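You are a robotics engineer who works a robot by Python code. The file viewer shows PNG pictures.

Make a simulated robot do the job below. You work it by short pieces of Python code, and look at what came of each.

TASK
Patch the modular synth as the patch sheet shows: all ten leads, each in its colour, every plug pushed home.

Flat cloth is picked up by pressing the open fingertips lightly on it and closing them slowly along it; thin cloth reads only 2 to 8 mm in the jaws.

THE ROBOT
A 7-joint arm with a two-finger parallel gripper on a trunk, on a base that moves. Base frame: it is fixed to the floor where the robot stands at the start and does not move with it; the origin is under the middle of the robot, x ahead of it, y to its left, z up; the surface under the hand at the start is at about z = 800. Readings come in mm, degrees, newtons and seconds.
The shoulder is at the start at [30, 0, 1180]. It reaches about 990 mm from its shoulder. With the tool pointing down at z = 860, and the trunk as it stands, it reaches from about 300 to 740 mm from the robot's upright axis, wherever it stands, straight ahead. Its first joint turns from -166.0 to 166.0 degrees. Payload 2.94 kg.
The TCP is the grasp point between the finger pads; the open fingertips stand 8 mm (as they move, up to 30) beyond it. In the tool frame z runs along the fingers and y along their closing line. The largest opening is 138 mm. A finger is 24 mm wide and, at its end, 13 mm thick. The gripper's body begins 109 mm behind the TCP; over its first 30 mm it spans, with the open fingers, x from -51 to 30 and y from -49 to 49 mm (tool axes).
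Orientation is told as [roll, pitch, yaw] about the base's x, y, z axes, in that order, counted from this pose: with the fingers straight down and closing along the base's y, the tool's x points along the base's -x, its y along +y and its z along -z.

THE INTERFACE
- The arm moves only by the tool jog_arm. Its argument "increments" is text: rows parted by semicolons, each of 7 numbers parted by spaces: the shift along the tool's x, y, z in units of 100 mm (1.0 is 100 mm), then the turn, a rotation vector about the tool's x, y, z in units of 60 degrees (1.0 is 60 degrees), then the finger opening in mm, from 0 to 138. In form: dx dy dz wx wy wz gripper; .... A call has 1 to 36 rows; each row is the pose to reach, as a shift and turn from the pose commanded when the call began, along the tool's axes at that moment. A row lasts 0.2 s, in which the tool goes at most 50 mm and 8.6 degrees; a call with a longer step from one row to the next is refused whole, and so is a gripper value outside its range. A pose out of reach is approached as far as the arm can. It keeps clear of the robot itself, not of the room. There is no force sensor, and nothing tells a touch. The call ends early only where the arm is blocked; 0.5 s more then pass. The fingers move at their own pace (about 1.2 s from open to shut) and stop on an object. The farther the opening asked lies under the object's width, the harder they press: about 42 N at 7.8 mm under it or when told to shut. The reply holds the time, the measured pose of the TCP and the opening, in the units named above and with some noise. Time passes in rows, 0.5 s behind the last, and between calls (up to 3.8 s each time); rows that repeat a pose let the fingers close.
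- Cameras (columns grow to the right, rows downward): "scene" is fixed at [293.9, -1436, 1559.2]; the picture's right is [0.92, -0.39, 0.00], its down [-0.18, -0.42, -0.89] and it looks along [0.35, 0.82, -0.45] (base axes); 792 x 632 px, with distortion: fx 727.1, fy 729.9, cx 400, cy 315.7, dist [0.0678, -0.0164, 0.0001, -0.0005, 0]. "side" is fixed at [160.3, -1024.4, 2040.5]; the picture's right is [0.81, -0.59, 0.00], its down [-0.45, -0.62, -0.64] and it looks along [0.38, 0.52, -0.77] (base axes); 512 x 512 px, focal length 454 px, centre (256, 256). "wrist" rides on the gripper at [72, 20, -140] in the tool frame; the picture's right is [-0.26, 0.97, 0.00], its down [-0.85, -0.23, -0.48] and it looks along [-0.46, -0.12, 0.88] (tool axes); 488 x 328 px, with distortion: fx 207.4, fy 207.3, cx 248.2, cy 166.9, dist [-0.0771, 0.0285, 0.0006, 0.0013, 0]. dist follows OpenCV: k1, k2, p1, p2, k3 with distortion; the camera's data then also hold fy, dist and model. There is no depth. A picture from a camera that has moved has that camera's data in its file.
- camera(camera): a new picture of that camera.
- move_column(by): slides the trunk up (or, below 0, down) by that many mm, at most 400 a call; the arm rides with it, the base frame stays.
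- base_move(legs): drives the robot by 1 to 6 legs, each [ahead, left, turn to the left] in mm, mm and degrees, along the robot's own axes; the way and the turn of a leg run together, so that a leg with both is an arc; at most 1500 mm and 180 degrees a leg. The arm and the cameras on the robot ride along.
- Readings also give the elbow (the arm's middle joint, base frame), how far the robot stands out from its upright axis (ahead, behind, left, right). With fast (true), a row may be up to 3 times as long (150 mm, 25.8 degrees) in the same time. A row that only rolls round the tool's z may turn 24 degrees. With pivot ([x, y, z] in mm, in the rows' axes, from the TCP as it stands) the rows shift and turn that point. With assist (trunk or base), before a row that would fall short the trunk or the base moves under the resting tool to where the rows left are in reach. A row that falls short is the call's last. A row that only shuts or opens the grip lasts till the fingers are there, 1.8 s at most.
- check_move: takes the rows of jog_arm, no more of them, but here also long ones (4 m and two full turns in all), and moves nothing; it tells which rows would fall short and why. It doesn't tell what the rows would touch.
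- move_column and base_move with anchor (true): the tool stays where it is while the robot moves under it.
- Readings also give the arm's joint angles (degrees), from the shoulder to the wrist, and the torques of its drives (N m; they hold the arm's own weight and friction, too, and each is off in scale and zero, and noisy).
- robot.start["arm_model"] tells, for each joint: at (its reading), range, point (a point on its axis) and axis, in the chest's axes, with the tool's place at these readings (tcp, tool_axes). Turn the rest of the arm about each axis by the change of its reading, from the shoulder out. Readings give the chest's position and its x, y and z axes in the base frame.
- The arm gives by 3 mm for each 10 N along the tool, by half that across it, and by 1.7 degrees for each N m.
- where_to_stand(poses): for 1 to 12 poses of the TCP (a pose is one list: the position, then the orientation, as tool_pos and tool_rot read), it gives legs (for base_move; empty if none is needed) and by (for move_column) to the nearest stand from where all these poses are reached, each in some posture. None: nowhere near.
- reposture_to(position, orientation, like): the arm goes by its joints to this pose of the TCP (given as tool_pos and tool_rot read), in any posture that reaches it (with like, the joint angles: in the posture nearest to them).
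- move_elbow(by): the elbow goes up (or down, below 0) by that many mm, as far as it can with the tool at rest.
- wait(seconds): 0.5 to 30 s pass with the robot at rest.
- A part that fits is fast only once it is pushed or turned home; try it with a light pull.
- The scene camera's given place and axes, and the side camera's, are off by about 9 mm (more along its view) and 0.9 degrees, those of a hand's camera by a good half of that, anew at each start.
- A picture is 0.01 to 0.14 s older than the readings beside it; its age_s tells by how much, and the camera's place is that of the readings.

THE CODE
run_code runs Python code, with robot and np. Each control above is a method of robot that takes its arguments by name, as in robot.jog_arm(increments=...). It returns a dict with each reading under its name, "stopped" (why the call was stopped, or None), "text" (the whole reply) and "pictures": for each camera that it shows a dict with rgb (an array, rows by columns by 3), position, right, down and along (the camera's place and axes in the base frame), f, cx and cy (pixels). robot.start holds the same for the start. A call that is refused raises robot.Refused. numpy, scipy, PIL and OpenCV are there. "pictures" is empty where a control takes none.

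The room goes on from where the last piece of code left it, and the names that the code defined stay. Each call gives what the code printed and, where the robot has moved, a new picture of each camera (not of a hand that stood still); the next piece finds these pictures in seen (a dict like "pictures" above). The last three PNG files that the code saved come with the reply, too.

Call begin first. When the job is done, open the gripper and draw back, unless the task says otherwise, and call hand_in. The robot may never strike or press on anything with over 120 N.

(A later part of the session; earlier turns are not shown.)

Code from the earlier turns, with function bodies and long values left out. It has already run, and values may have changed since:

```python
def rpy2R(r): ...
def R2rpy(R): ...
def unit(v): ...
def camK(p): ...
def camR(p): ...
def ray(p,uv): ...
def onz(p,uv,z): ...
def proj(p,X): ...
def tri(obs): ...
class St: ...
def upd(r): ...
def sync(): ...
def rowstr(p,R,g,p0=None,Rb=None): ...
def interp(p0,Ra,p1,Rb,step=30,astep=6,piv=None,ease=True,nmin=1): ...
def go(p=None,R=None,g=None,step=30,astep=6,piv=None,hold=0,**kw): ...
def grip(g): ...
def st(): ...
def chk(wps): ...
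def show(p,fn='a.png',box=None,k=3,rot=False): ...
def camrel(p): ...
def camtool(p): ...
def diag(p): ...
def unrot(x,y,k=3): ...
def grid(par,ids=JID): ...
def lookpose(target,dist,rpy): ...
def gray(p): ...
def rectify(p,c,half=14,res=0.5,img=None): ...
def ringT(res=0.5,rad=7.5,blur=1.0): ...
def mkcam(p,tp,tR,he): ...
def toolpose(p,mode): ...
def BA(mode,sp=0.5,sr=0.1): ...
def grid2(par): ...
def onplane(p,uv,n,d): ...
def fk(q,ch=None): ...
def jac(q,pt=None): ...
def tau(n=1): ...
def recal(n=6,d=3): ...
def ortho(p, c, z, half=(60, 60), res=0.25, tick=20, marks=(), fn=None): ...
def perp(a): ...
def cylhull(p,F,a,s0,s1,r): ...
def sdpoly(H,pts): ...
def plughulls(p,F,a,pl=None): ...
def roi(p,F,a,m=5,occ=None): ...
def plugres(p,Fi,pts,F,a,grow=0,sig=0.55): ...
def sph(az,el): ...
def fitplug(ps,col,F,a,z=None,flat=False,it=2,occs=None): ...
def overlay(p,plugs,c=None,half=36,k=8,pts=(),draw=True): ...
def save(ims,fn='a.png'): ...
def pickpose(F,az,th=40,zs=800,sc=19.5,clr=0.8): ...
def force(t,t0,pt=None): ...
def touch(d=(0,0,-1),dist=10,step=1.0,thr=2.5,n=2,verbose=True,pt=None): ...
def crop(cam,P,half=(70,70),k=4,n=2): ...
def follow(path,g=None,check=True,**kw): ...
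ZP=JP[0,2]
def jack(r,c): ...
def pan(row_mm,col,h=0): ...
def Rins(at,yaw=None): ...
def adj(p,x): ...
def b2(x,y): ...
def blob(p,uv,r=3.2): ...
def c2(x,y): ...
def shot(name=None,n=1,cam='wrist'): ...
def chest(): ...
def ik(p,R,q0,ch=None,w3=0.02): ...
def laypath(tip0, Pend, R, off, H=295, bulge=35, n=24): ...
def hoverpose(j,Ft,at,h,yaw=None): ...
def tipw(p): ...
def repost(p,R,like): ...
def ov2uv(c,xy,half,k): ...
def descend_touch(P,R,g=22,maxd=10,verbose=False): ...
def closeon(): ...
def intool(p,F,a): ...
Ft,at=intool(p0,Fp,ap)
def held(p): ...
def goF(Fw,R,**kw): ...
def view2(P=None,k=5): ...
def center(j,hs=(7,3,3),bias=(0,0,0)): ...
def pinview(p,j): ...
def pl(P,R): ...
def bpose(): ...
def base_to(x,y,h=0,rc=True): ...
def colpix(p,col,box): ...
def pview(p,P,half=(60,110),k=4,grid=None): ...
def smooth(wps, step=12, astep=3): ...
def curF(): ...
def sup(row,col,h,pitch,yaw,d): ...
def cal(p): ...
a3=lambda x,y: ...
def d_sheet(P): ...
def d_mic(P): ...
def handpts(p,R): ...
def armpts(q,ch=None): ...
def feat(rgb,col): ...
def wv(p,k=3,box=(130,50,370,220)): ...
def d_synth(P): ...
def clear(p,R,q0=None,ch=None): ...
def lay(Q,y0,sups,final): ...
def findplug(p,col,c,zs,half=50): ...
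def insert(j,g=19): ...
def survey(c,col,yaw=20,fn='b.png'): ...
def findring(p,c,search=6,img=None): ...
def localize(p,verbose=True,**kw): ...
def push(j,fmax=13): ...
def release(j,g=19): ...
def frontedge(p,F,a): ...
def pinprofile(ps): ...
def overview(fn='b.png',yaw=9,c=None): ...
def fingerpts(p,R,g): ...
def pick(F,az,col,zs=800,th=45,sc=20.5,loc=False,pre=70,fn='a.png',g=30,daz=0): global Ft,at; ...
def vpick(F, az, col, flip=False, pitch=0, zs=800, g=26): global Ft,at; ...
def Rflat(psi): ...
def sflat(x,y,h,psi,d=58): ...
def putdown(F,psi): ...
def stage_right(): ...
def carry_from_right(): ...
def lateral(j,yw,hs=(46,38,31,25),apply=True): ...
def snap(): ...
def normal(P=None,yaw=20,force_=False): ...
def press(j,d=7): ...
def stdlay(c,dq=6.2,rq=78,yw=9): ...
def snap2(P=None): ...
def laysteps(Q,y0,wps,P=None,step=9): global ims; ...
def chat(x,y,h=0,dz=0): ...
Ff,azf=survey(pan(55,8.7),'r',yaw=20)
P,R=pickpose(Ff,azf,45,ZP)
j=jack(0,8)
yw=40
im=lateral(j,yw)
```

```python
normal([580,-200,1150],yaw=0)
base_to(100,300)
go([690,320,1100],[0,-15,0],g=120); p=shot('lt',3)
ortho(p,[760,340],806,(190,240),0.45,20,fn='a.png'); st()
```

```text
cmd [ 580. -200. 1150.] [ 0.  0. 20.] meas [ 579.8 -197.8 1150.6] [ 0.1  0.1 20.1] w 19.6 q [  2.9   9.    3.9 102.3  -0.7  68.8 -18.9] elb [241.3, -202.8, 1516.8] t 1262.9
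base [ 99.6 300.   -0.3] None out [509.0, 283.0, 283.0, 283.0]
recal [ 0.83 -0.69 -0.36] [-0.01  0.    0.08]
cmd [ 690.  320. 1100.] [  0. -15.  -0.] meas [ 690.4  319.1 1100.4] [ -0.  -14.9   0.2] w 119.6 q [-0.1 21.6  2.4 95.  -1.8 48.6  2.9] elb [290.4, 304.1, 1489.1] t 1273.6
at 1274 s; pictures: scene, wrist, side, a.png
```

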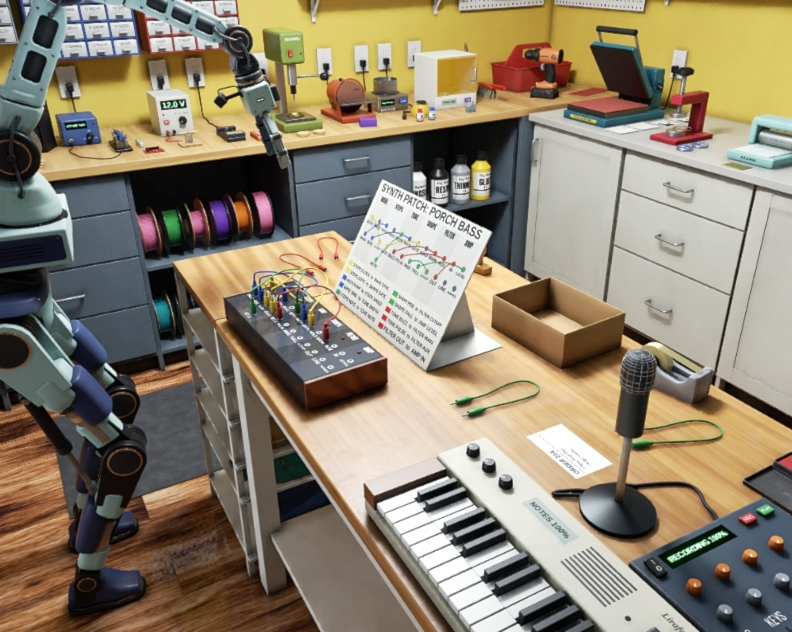

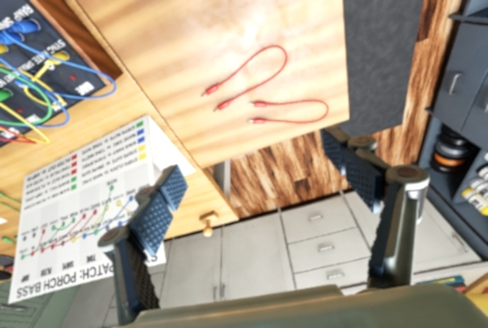

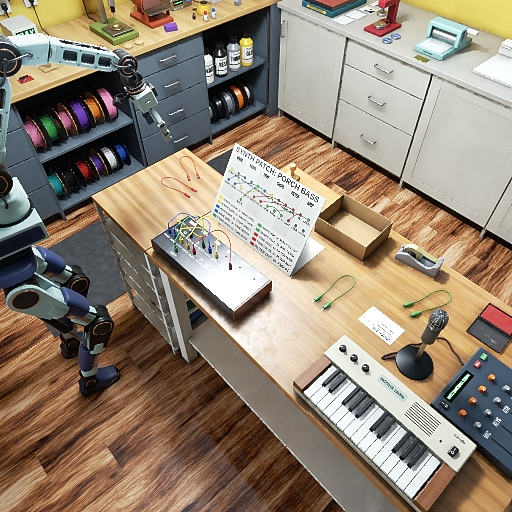

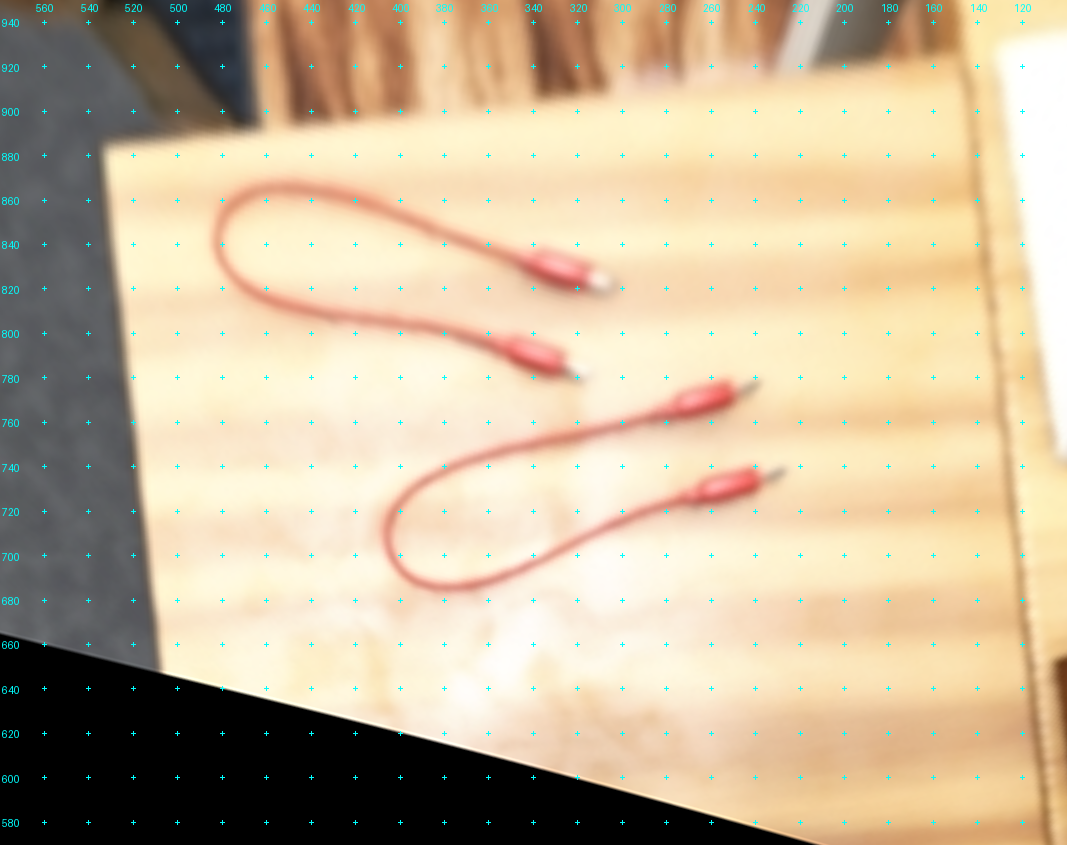

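```python
go([715,290,960],[0,5,95],g=100); p=shot('r1',3)
Fr,azr=findplug(p,'r',np.array([734,238,806]),800,half=12)
ortho(p,[750,300],806,(90,110),0.3,20,marks=[Fr,Fr-sph(azr,0)*36],fn='b.png')
P,R=pickpose(Fr,azr,45,800); print(clear(P,R)); t=chk([(P+[0,0,70],R),(P,R)]); print(t)
if 'every row is in reach' in t: pick(Fr,azr,'r'); st(); print(at)
```

```text
found 240 [733.8  240.24 806.  ] {'rms': 0.106, 'grow': -0.38, 'az': -74.9, 'el': 0.0}
{'q': [-16.0, 65.0, -0.0, 81.0, -60.0, 55.0, -44.0], 'e': 0.0, 'sheet': 183, 'synth': 183, 'mic': 1054, 'zmin': 841}
every row is in reach
hover fit [734.85 239.74 806.  ] {'rms': 0.167, 'grow': 0.37, 'az': -75.6, 'el': 0.0}
touch True 3.0 z-P 0.9
pre fit [734.68 239.06 806.  ] {'rms': 0.216, 'grow': 0.61, 'az': -75.7, 'el': 0.0} edge [0.7 1.1]
in tool [ 5.91  0.25 38.36] [0.71 0.   0.71] theta 45.0 raw [ 5.91  0.94 38.36] [0.71 0.   0.71]
offset from corner 4.41
width 11.7
Ft [ 5.89  0.4  38.42] w 11.7
cmd [727.06 269.23 859.57] [  0.   45.  104.4] meas [727.6 270.  858.6] [ -0.2  44.9 104.4] w 11.7 q [-19.1  61.5  -5.5  81.4 -53.4  53.3 -48.9] elb [444.7, 408.4, 1308.8] t 1291.5
[0.71 0.   0.71]
at 1292 s; pictures: scene, wrist, side, b.png, a.png
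```

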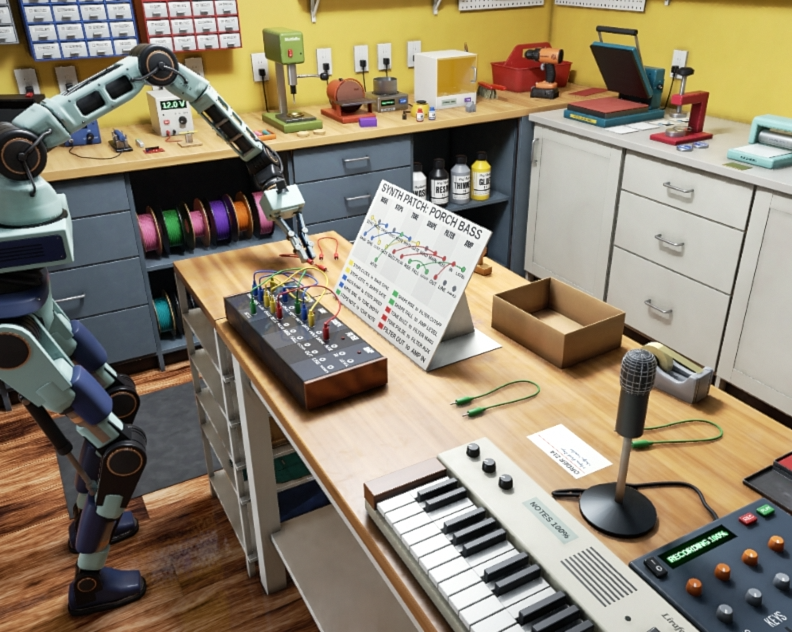

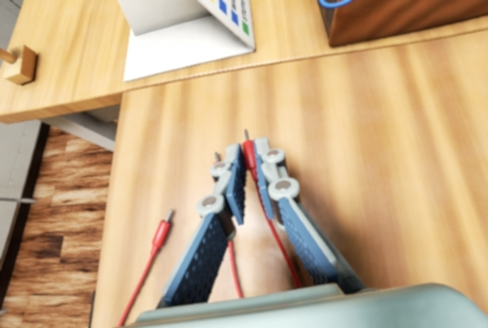

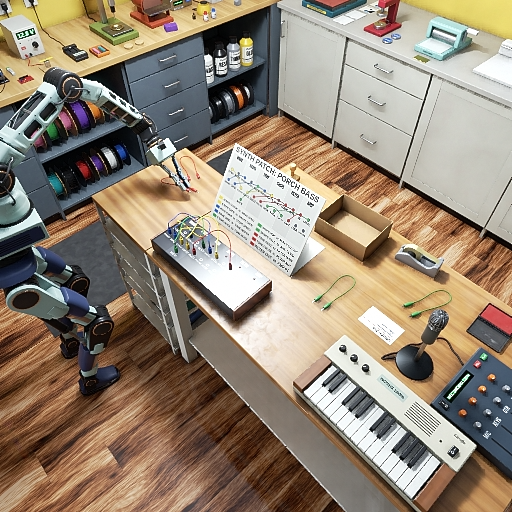

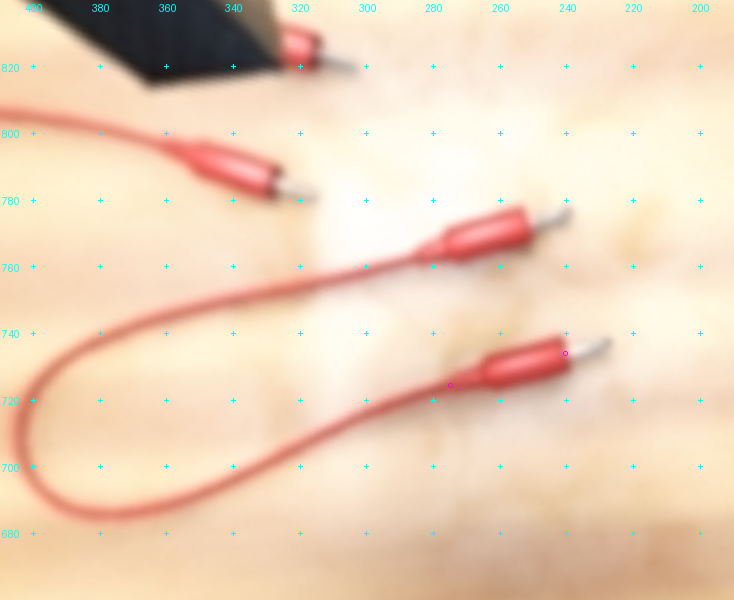

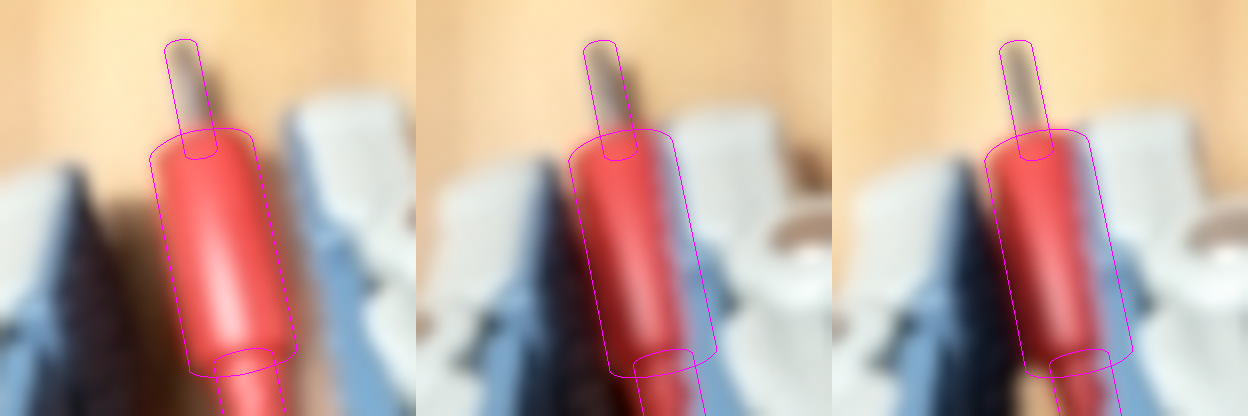

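```python
follow(smooth([([700,265,930],[0,28,90]),([660,280,1090],[0,0,55]),([600,290,1215],[0,-10,10]),([520,280,1225],[0,-10,-55])],step=14,astep=4))
base_to(5,300,rc=False); base_to(5,-240,rc=True); st()
upd(robot.wait(seconds=3))
save([crop('scene',curF()+[0,0,-130],(70,110),4,1),crop('side',curF()+[0,0,-130],(50,73),6,1)],'a.png')
```

```text
base [  2.5 302.6   0.3] None out [465.0, 283.0, 283.0, 283.0]
base [   5.9 -235.3    0. ] None out [466.0, 283.0, 283.0, 283.0]
recal [-0.68  1.93  0.26] [-0.08  0.05 -0.01]
cmd [ 427.42 -253.37 1262.96] [  0.11 -10.14 -54.4 ] meas [ 428.2 -252.9 1262.3] [  0.1 -10.1 -54.4] w 11.7 q [ 3.1 -3.5  5.4 98.7 -8.2 79.2 58.1] elb [48.5, -233.5, 1530.7] t 1313.6
at 1317 s; pictures: scene, wrist, side, a.png
```

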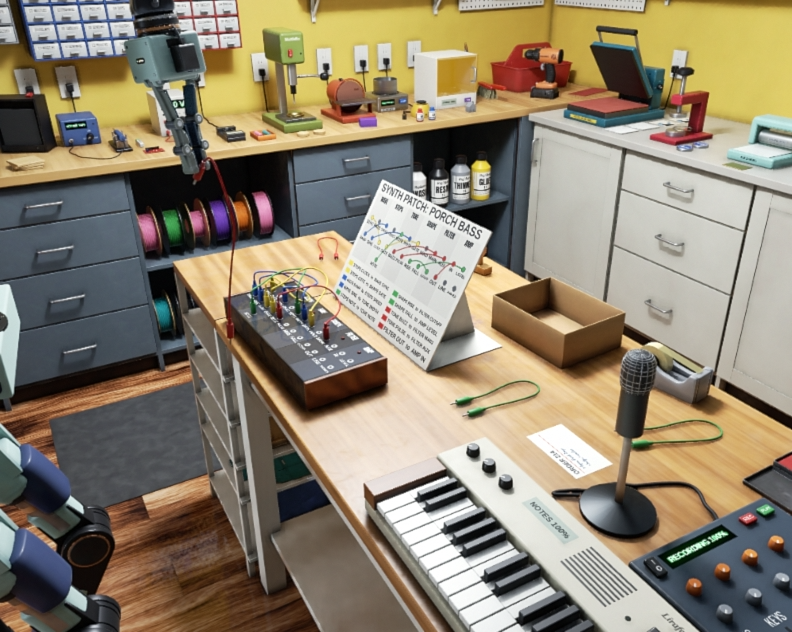

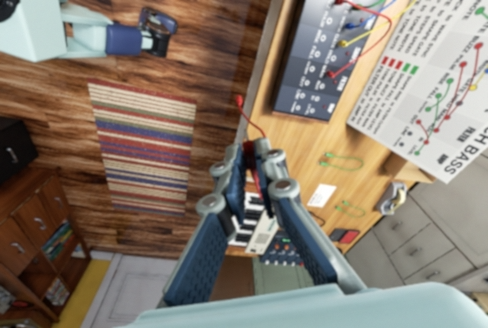

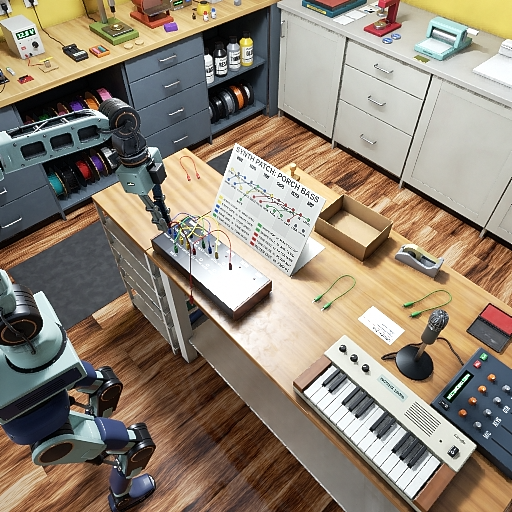

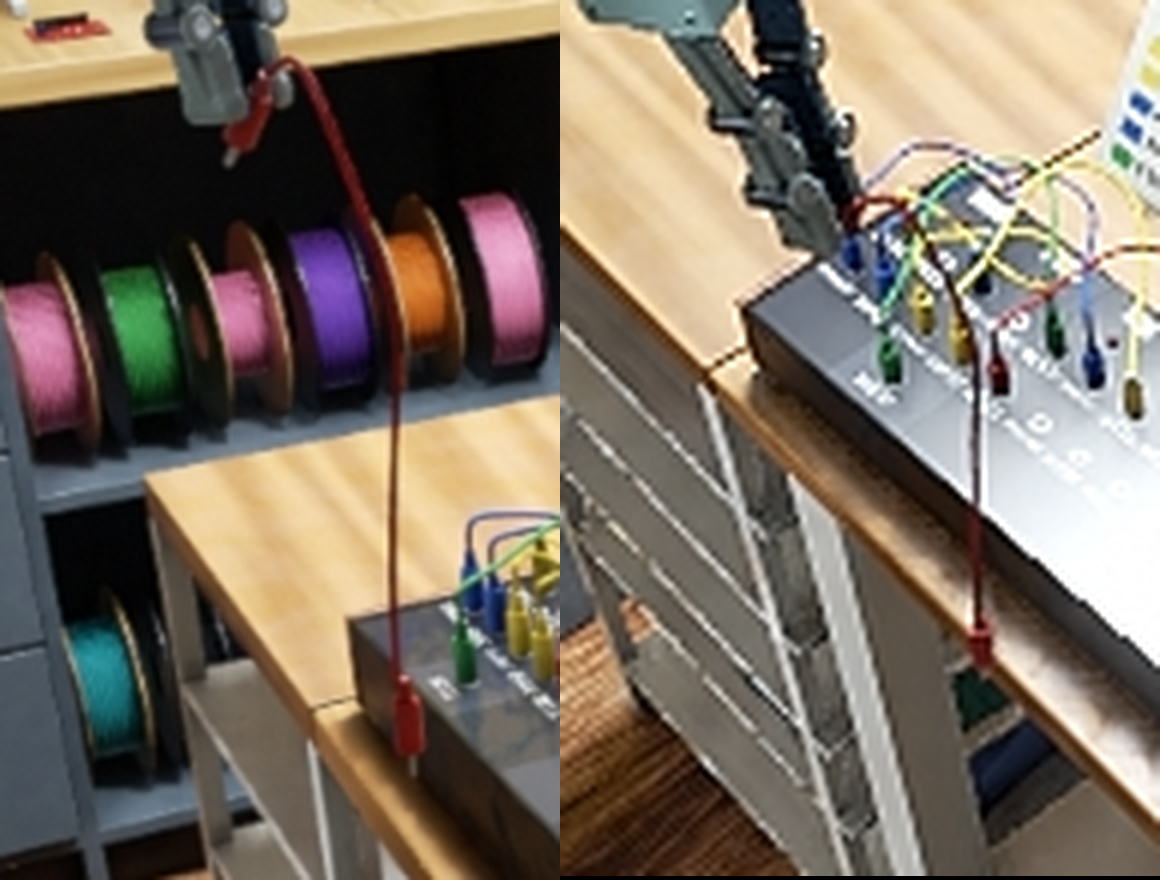

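```python
j=jack(1,5)
laysteps(pan(80,11.2),-55,[sup(40,9.8,232,-12,-55,52),sup(20,8.3,180,-25,-40,45),sup(25,6.5,125,-38,-20,35),(pan(58,5.1,85),Rins(at,-3)),(pan(56,5,55),Rins(at,-3)),(j+[0,0,28],Rins(at,0))],P=pan(25,9,60))
```

```text
cmd [ 557.8  -109.72  916.63] [ -0.   -45.04  -0.  ] meas [ 556.4 -109.6  918.8] [ -0.  -45.    0.1] w 11.7 q [  -6.2   36.2   15.5  131.2 -145.5   36.7  158.3] elb [270.3, -201.0, 1436.8] t 1343.8
at 1344 s; pictures: scene, wrist, side, a.png, b.png
```

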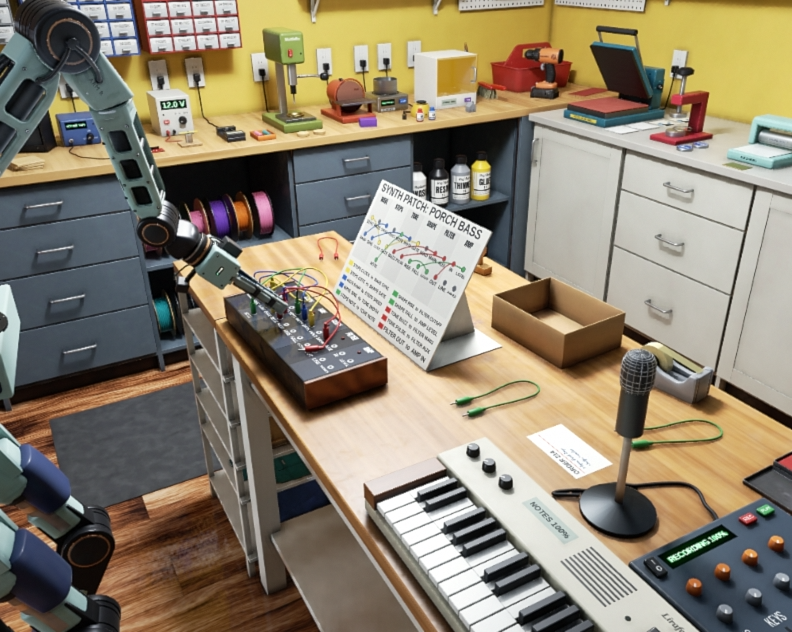

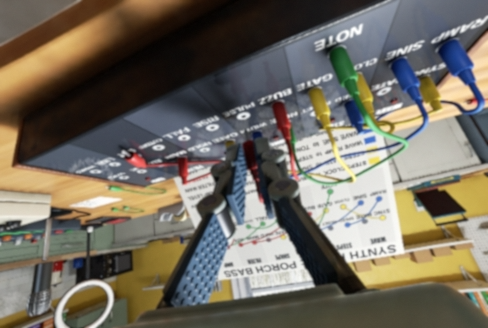

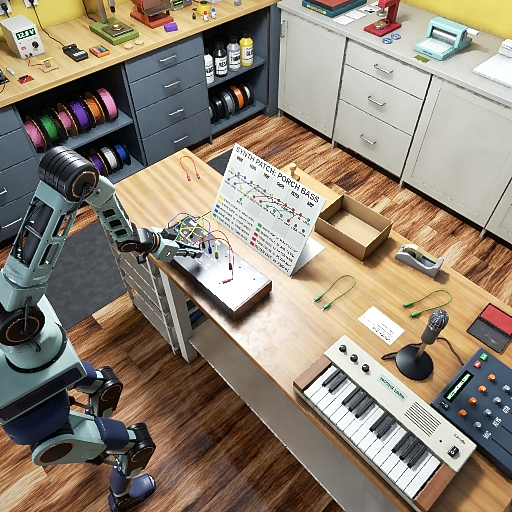

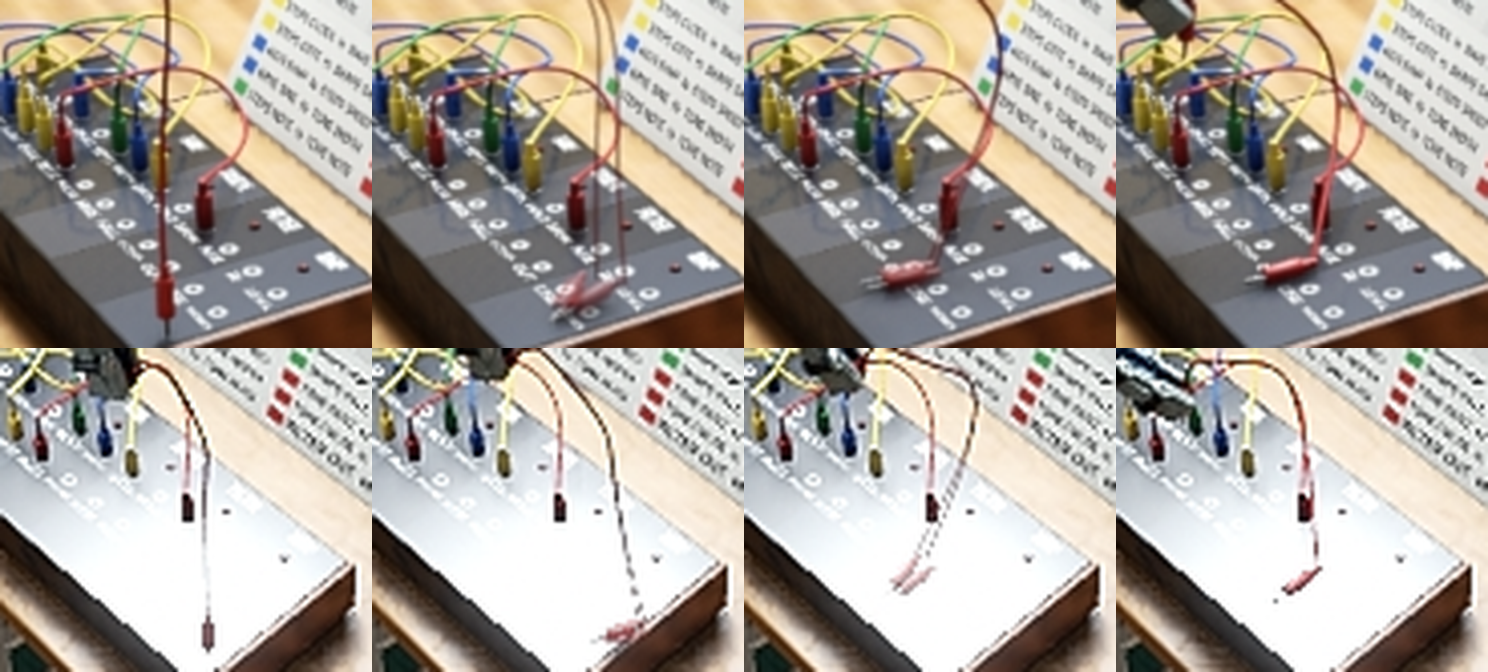

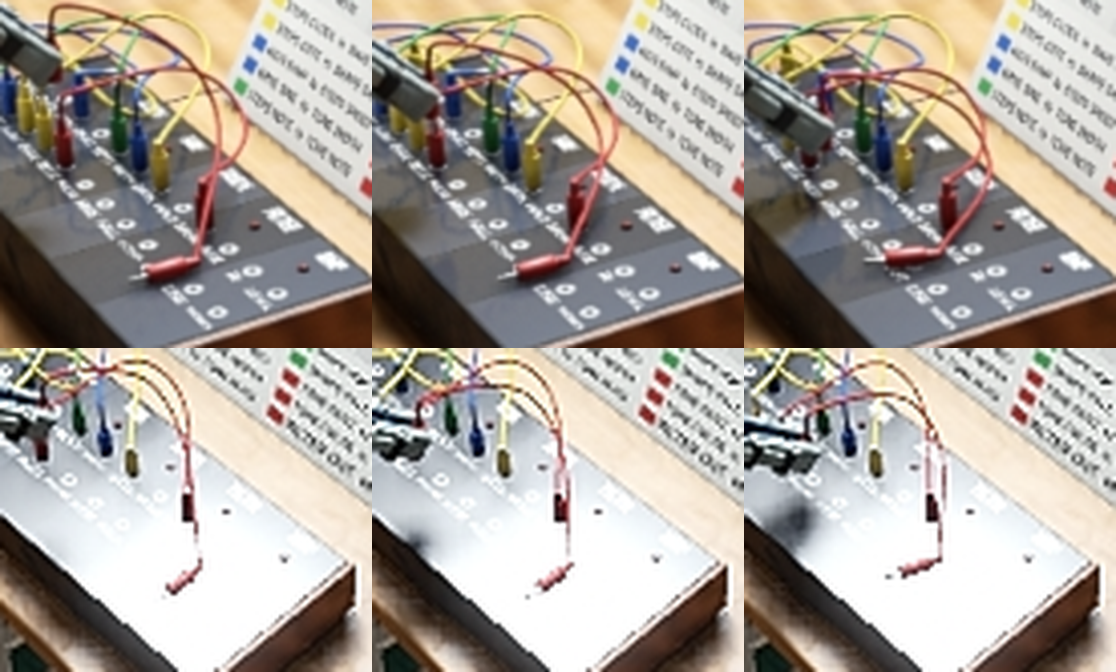

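```python
def est(c,col='r',zs=ZP,half=25,bases=((140,-240),(180,-240))):
    psc=shot(None,6,'scene'); Ff,azf=findplug(psc,col,c,zs,half=half)
    im=ortho(psc,c,zs+6,(70,90),0.35,20,marks=[Ff,Ff-sph(azf,0)*36])
    for th in (45,50):
        for bx,by in bases:
            P,R=pickpose(Ff,azf,th,zs); print(th,bx,by,clear(P,R,[0,60,0,70,0,80,-10],chat(bx,by)))
    return Ff,azf,im
Ff,azf,im1=est(pan(55,8.7))
goF(j+[0,0,28],Rins(at,-12),astep=2); upd(robot.wait(seconds=1)); st()
Ff,azf,im2=est(pan(55,8.7))
save([im1,im2],'a.png'); save(view2(pan(30,8,40)),'b.png')
```

```text
found 130 [ 585.28 -241.28  863.31] {'rms': 0.155, 'grow': -0.89, 'az': 171.2, 'el': 0.0}
45 140 -240 {'q': [3.0, 67.0, -0.0, 62.0, 4.0, 95.0, 4.0], 'e': 0.0, 'sheet': 71, 'synth': 41, 'mic': 421, 'zmin': 898}
45 180 -240 {'q': [4.0, 61.0, -0.0, 75.0, 4.0, 88.0, 4.0], 'e': 0.0, 'sheet': 71, 'synth': 41, 'mic': 421, 'zmin': 898}
50 140 -240 {'q': [3.0, 62.0, -0.0, 70.0, 4.0, 88.0, 4.0], 'e': 0.0, 'sheet': 96, 'synth': 45, 'mic': 429, 'zmin': 902}
50 180 -240 {'q': [3.0, 57.0, -0.0, 82.0, 4.0, 81.0, 4.0], 'e': 0.0, 'sheet': 96, 'synth': 45, 'mic': 429, 'zmin': 902}
cmd [ 558.22 -104.93  916.63] [ -0.   -45.04 -12.  ] meas [ 559.  -106.1  916.3] [  0.3 -44.8 -12.3] w 11.7 q [ -10.7   38.2   17.6  126.8 -124.    41.3  152.1] elb [280.0, -178.2, 1428.5] t 1347.1
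found 130 [ 585.29 -241.33  863.31] {'rms': 0.154, 'grow': -0.9, 'az': 171.4, 'el': 0.0}
45 140 -240 {'q': [3.0, 67.0, -0.0, 62.0, 4.0, 95.0, 4.0], 'e': 0.0, 'sheet': 71, 'synth': 41, 'mic': 421, 'zmin': 898}
45 180 -240 {'q': [4.0, 61.0, -0.0, 75.0, 4.0, 88.0, 4.0], 'e': 0.0, 'sheet': 71, 'synth': 41, 'mic': 421, 'zmin': 898}
50 140 -240 {'q': [3.0, 62.0, -0.0, 70.0, 4.0, 88.0, 4.0], 'e': 0.0, 'sheet': 96, 'synth': 45, 'mic': 429, 'zmin': 902}
50 180 -240 {'q': [3.0, 57.0, -0.0, 82.0, 3.0, 81.0, 4.0], 'e': 0.0, 'sheet': 96, 'synth': 45, 'mic': 429, 'zmin': 902}
at 1347 s; pictures: scene, wrist, side, a.png, b.png
```

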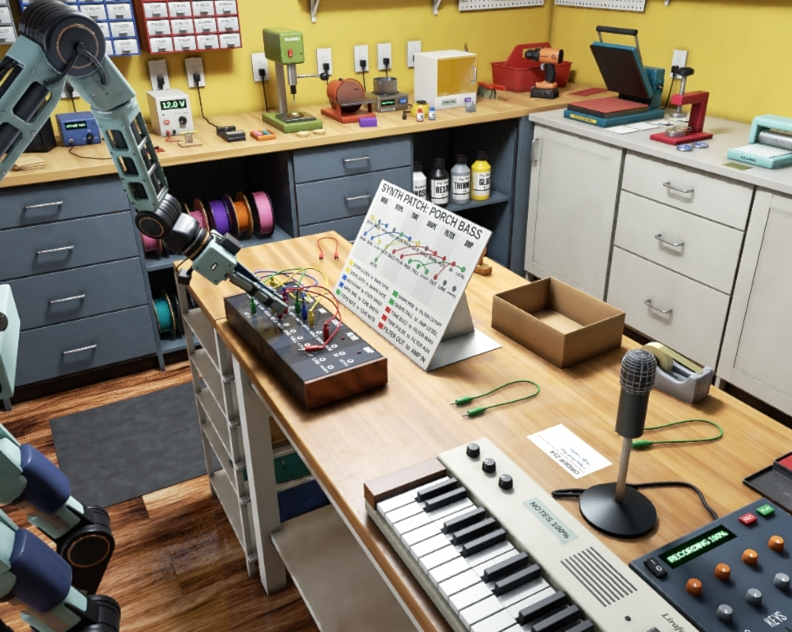

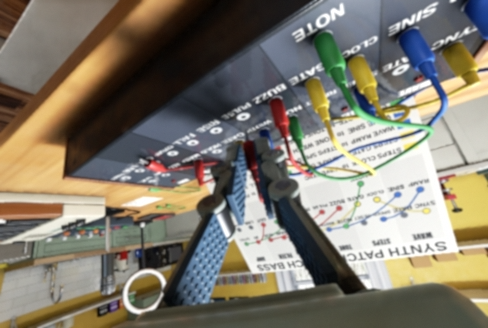

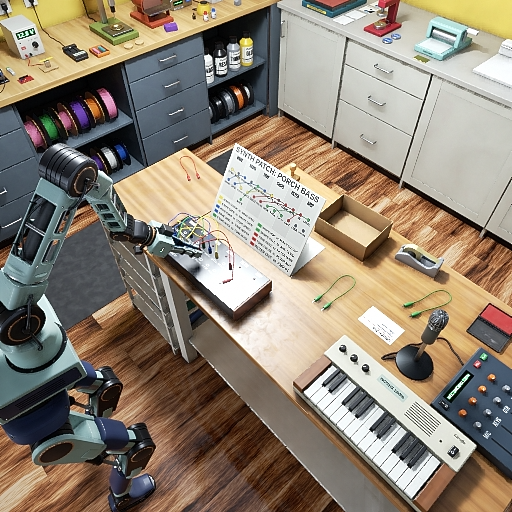

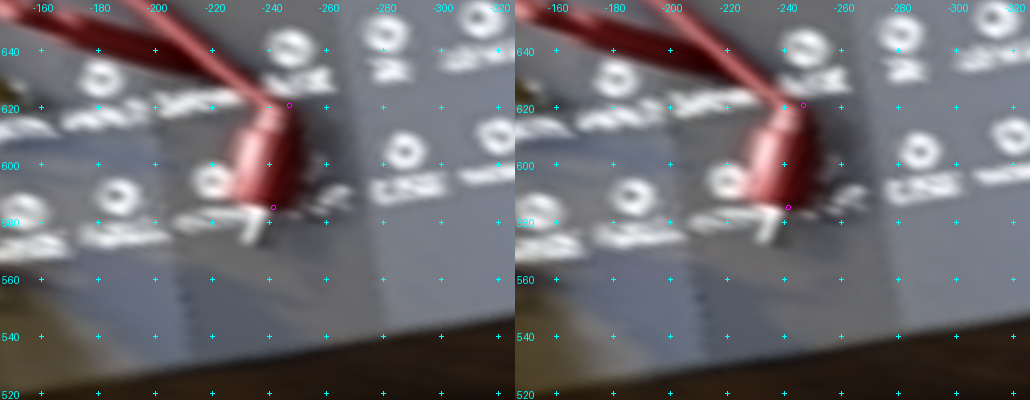

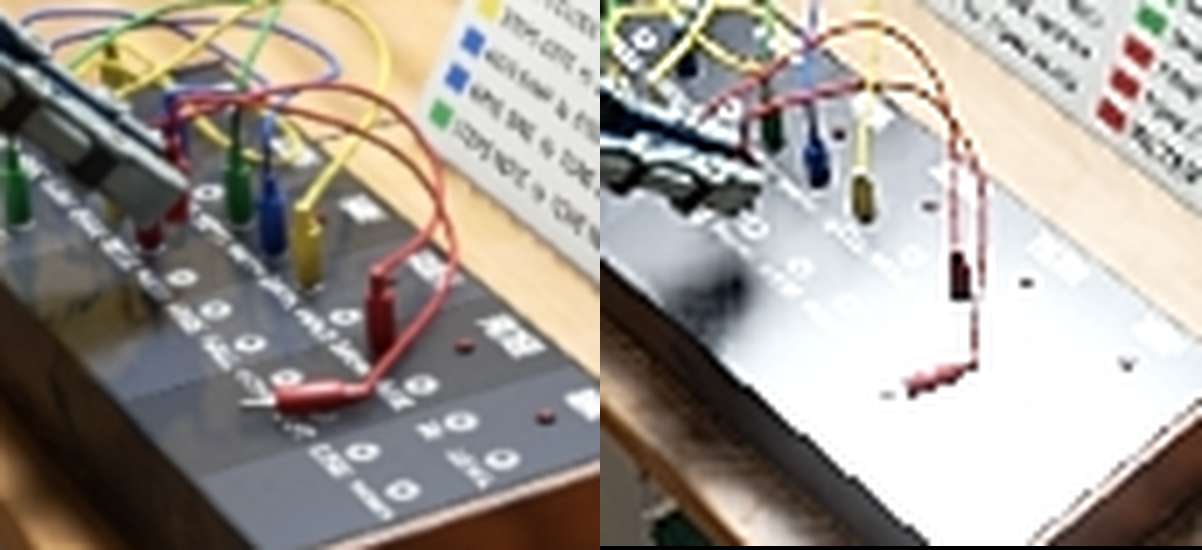

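```python
im=lateral(j,-6,hs=(37,33,29,25))
ok=insert(j,g=18)
save(view2(pan(30,8,40))+[im],'b.png')
```

```text
pin lateral [(-0.4, 46), (-0.27, 34), (-0.04, 30)]
applied -0.24
loc 5 rings [-0.54 -0.02 -0.04 -0.   -0.04  0.02] rms px 0.06
tip-j [-0.11  0.15  2.74] axis [ 0.  0. -1.]
depth/force -0.6/-0 0.4/-1 2.5/2 3.5/2 6.1/1 6.6/2 7.2/4 8.0/5 8.6/7 10.8/5 12.7/5 12.7/8 12.7/11 12.8/12 12.8/15
home [  0.65  -0.11 -12.81] [-1.6   0.14 15.46] w 11.7
cmd [ 535.2  -104.08  986.36] [  0. -28.  -6.] meas [ 534.9 -104.3  986.7] [  0.1 -27.9  -5.9] w 17.7 q [ -3.1  23.   20.2 122.1 -63.7  21.9  83.6] elb [204.5, -212.8, 1483.7] t 1371.9
at 1372 s; pictures: scene, wrist, side, a.png, b.png
```

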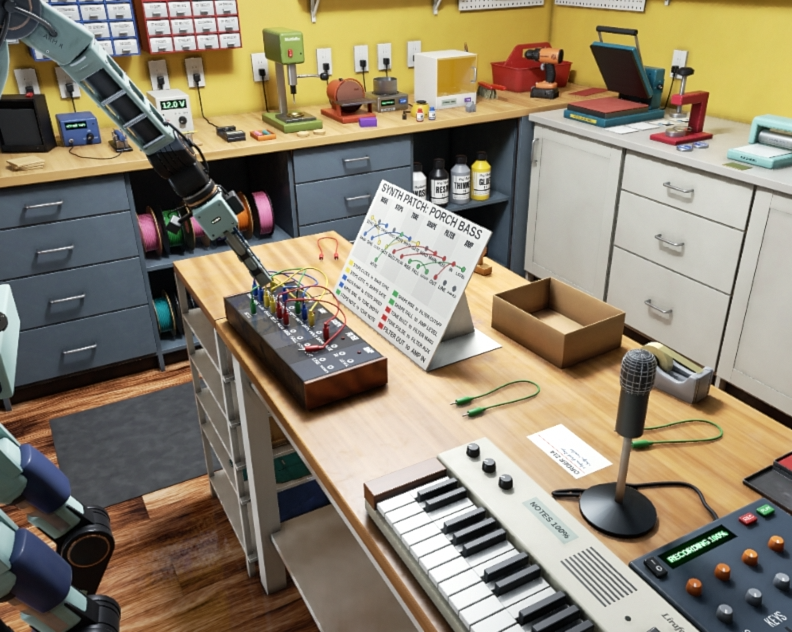

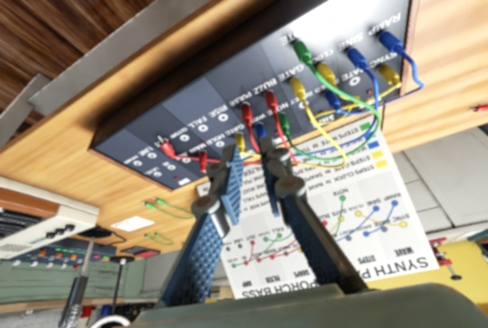

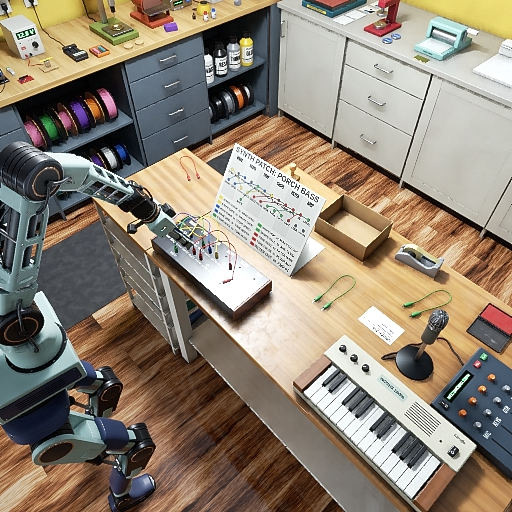

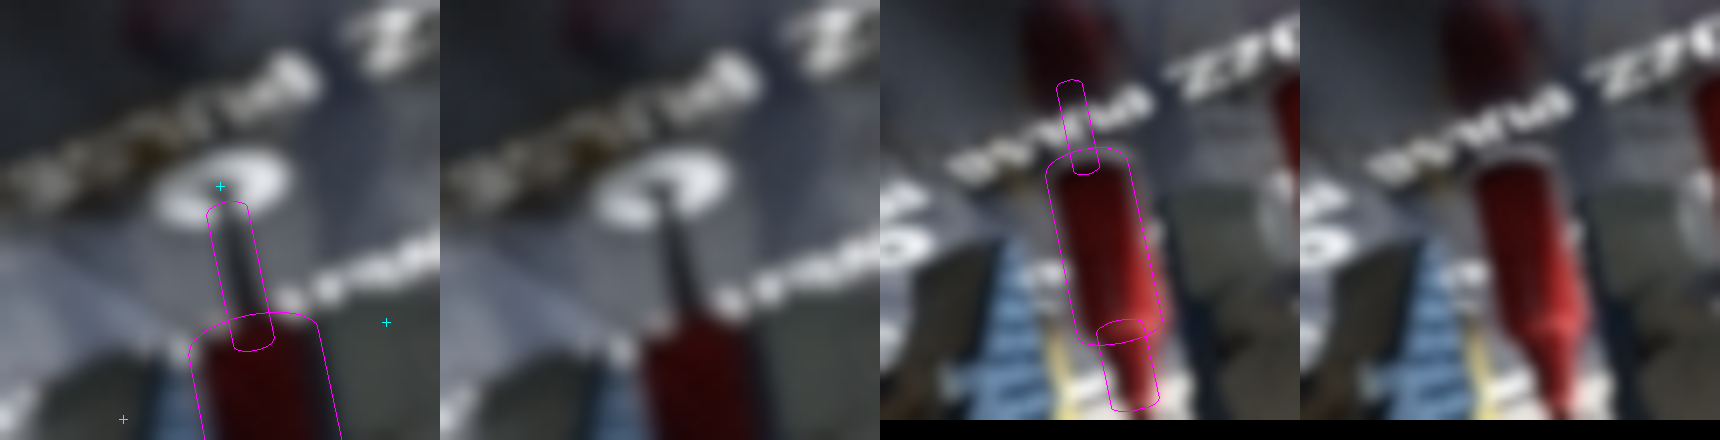

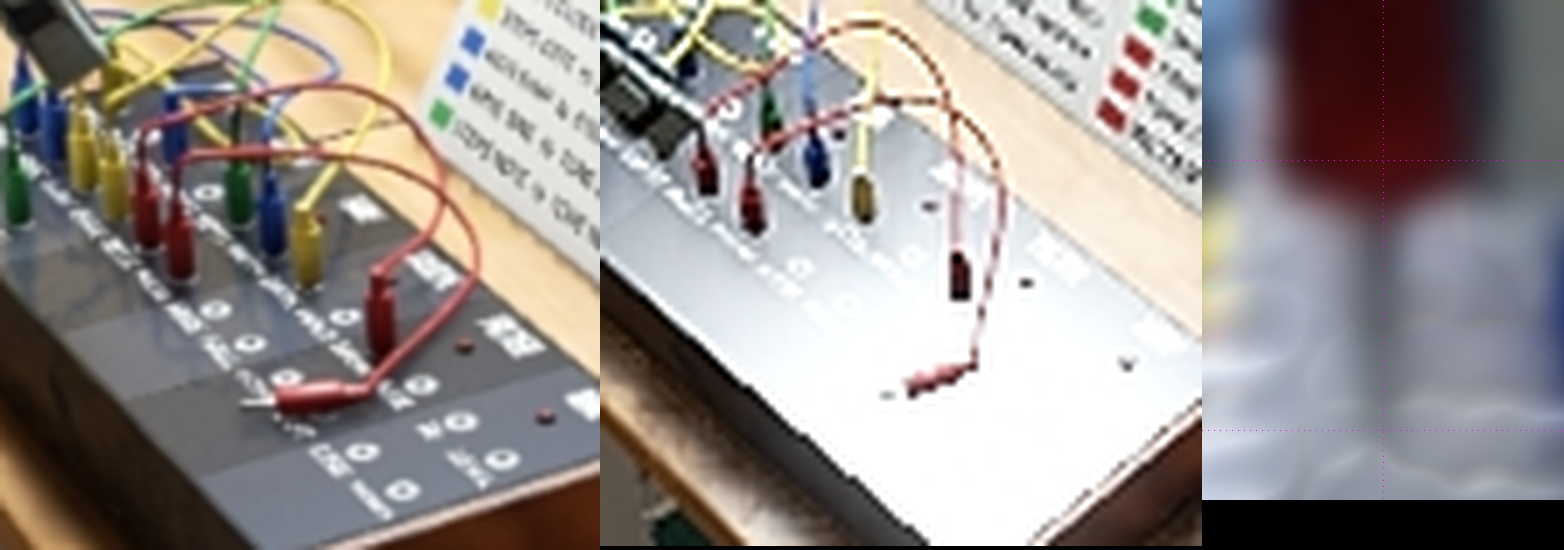

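```python
normal([520,-230,1130],yaw=0); base_to(140,-220)
Ff,azf=survey(pan(55,8.8),'r',yaw=-5); st()
P,R=pickpose(Ff,azf,45,ZP); d=jack(0,8)-Ff; print('plug (0,8): along',-d@sph(azf,0),'lateral',d@sph(azf-90,0))
```

```text
base [ 141.4 -220.7    0.2] None out [565.0, 283.0, 283.0, 283.0]
recal [0.06 0.32 1.07] [-0.01 -0.03  0.01]
loc 7 rings [ 0.23 -0.5  -0.63 -0.02 -0.05 -0.03] rms px 0.06
found 189 [ 586.41 -238.26  863.31] {'rms': 0.197, 'grow': 0.79, 'az': 170.3, 'el': 0.0}
{'q': [5.0, 68.0, -0.0, 62.0, 3.0, 96.0, 4.0], 'e': 0.0, 'sheet': 71, 'synth': 41, 'mic': 420, 'zmin': 898}
cmd [ 623.28 -243.96  975.  ] [ 0.  0. -5.] meas [ 622.3 -242.9  975.9] [ 0.   0.1 -5.1] w 99.8 q [ 27.1  28.8  29.3 110.4 -19.3  45.7  18.2] elb [354.7, -294.4, 1468.0] t 1383.9
plug (0,8): along 45.31078935102014 lateral 43.04295716165093
at 1384 s; pictures: scene, wrist, side, b.png
```

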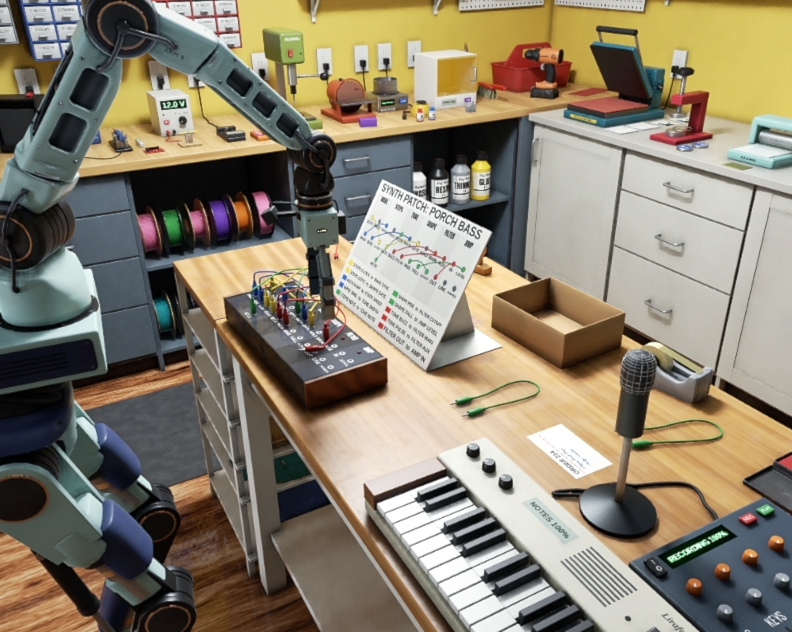

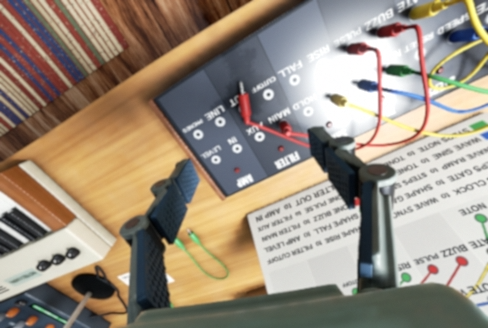

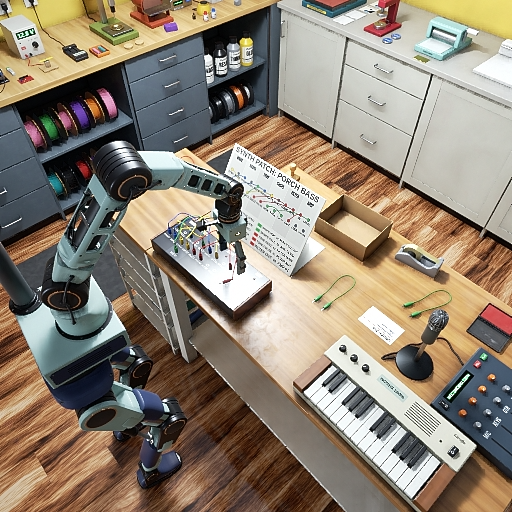

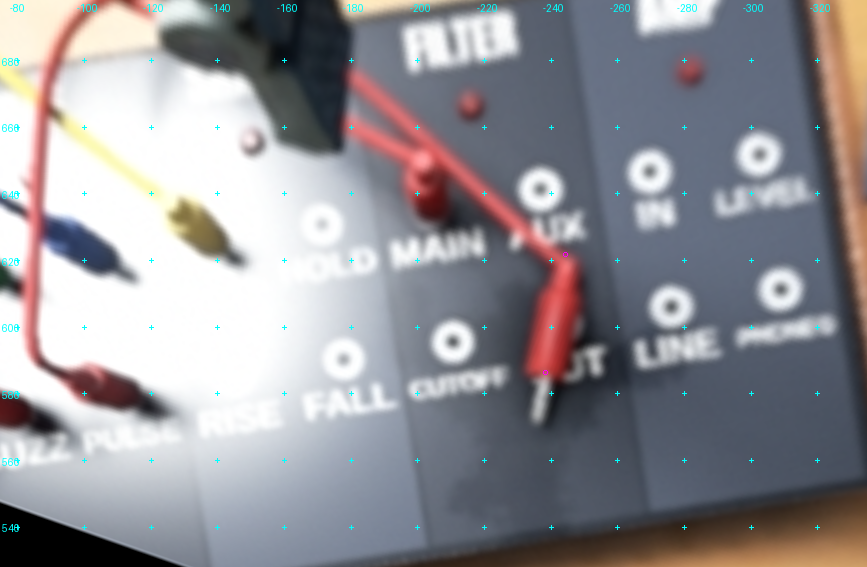

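```python
go([Ff[0]+20,Ff[1]-5,1000],[0,15,-10],g=24)
P,R=pickpose(Ff,azf,47,ZP); print(chk([(P+[0,0,60],R),(P,R)]))
pick(Ff,azf,'r',zs=ZP,loc=True,pre=55,g=24,th=47,sc=20.8); st()
save(view2(pan(30,8,40)),'b.png')
```

```text
every row is in reach
hover fit [ 585.36 -238.39  863.31] {'rms': 0.179, 'grow': 0.74, 'az': 170.2, 'el': 0.0}
touch True 2.6 z-P 0.8
pre fit [ 584.4  -237.76  863.31] {'rms': 0.16, 'grow': 1.44, 'az': 169.6, 'el': 0.0} edge [1.3 1.2]
in tool [ 6.17  0.25 38.25] [0.73 0.   0.68] theta 47.0 raw [ 6.17 -0.03 38.24] [0.73 0.01 0.68]
offset from corner 3.96
width 11.9
Ft [ 6.25  0.4  38.04] w 11.9
cmd [ 614.22 -242.39  917.09] [-0.  43.  -9.8] meas [ 614.3 -241.6  918.2] [ -0.1  43.1 -10. ] w 11.9 q [ 18.7  64.9  25.6  66.1 -15.   96.   16.5] elb [494.5, -310.9, 1293.6] t 1397.9
at 1398 s; pictures: scene, wrist, side, a.png, b.png
```

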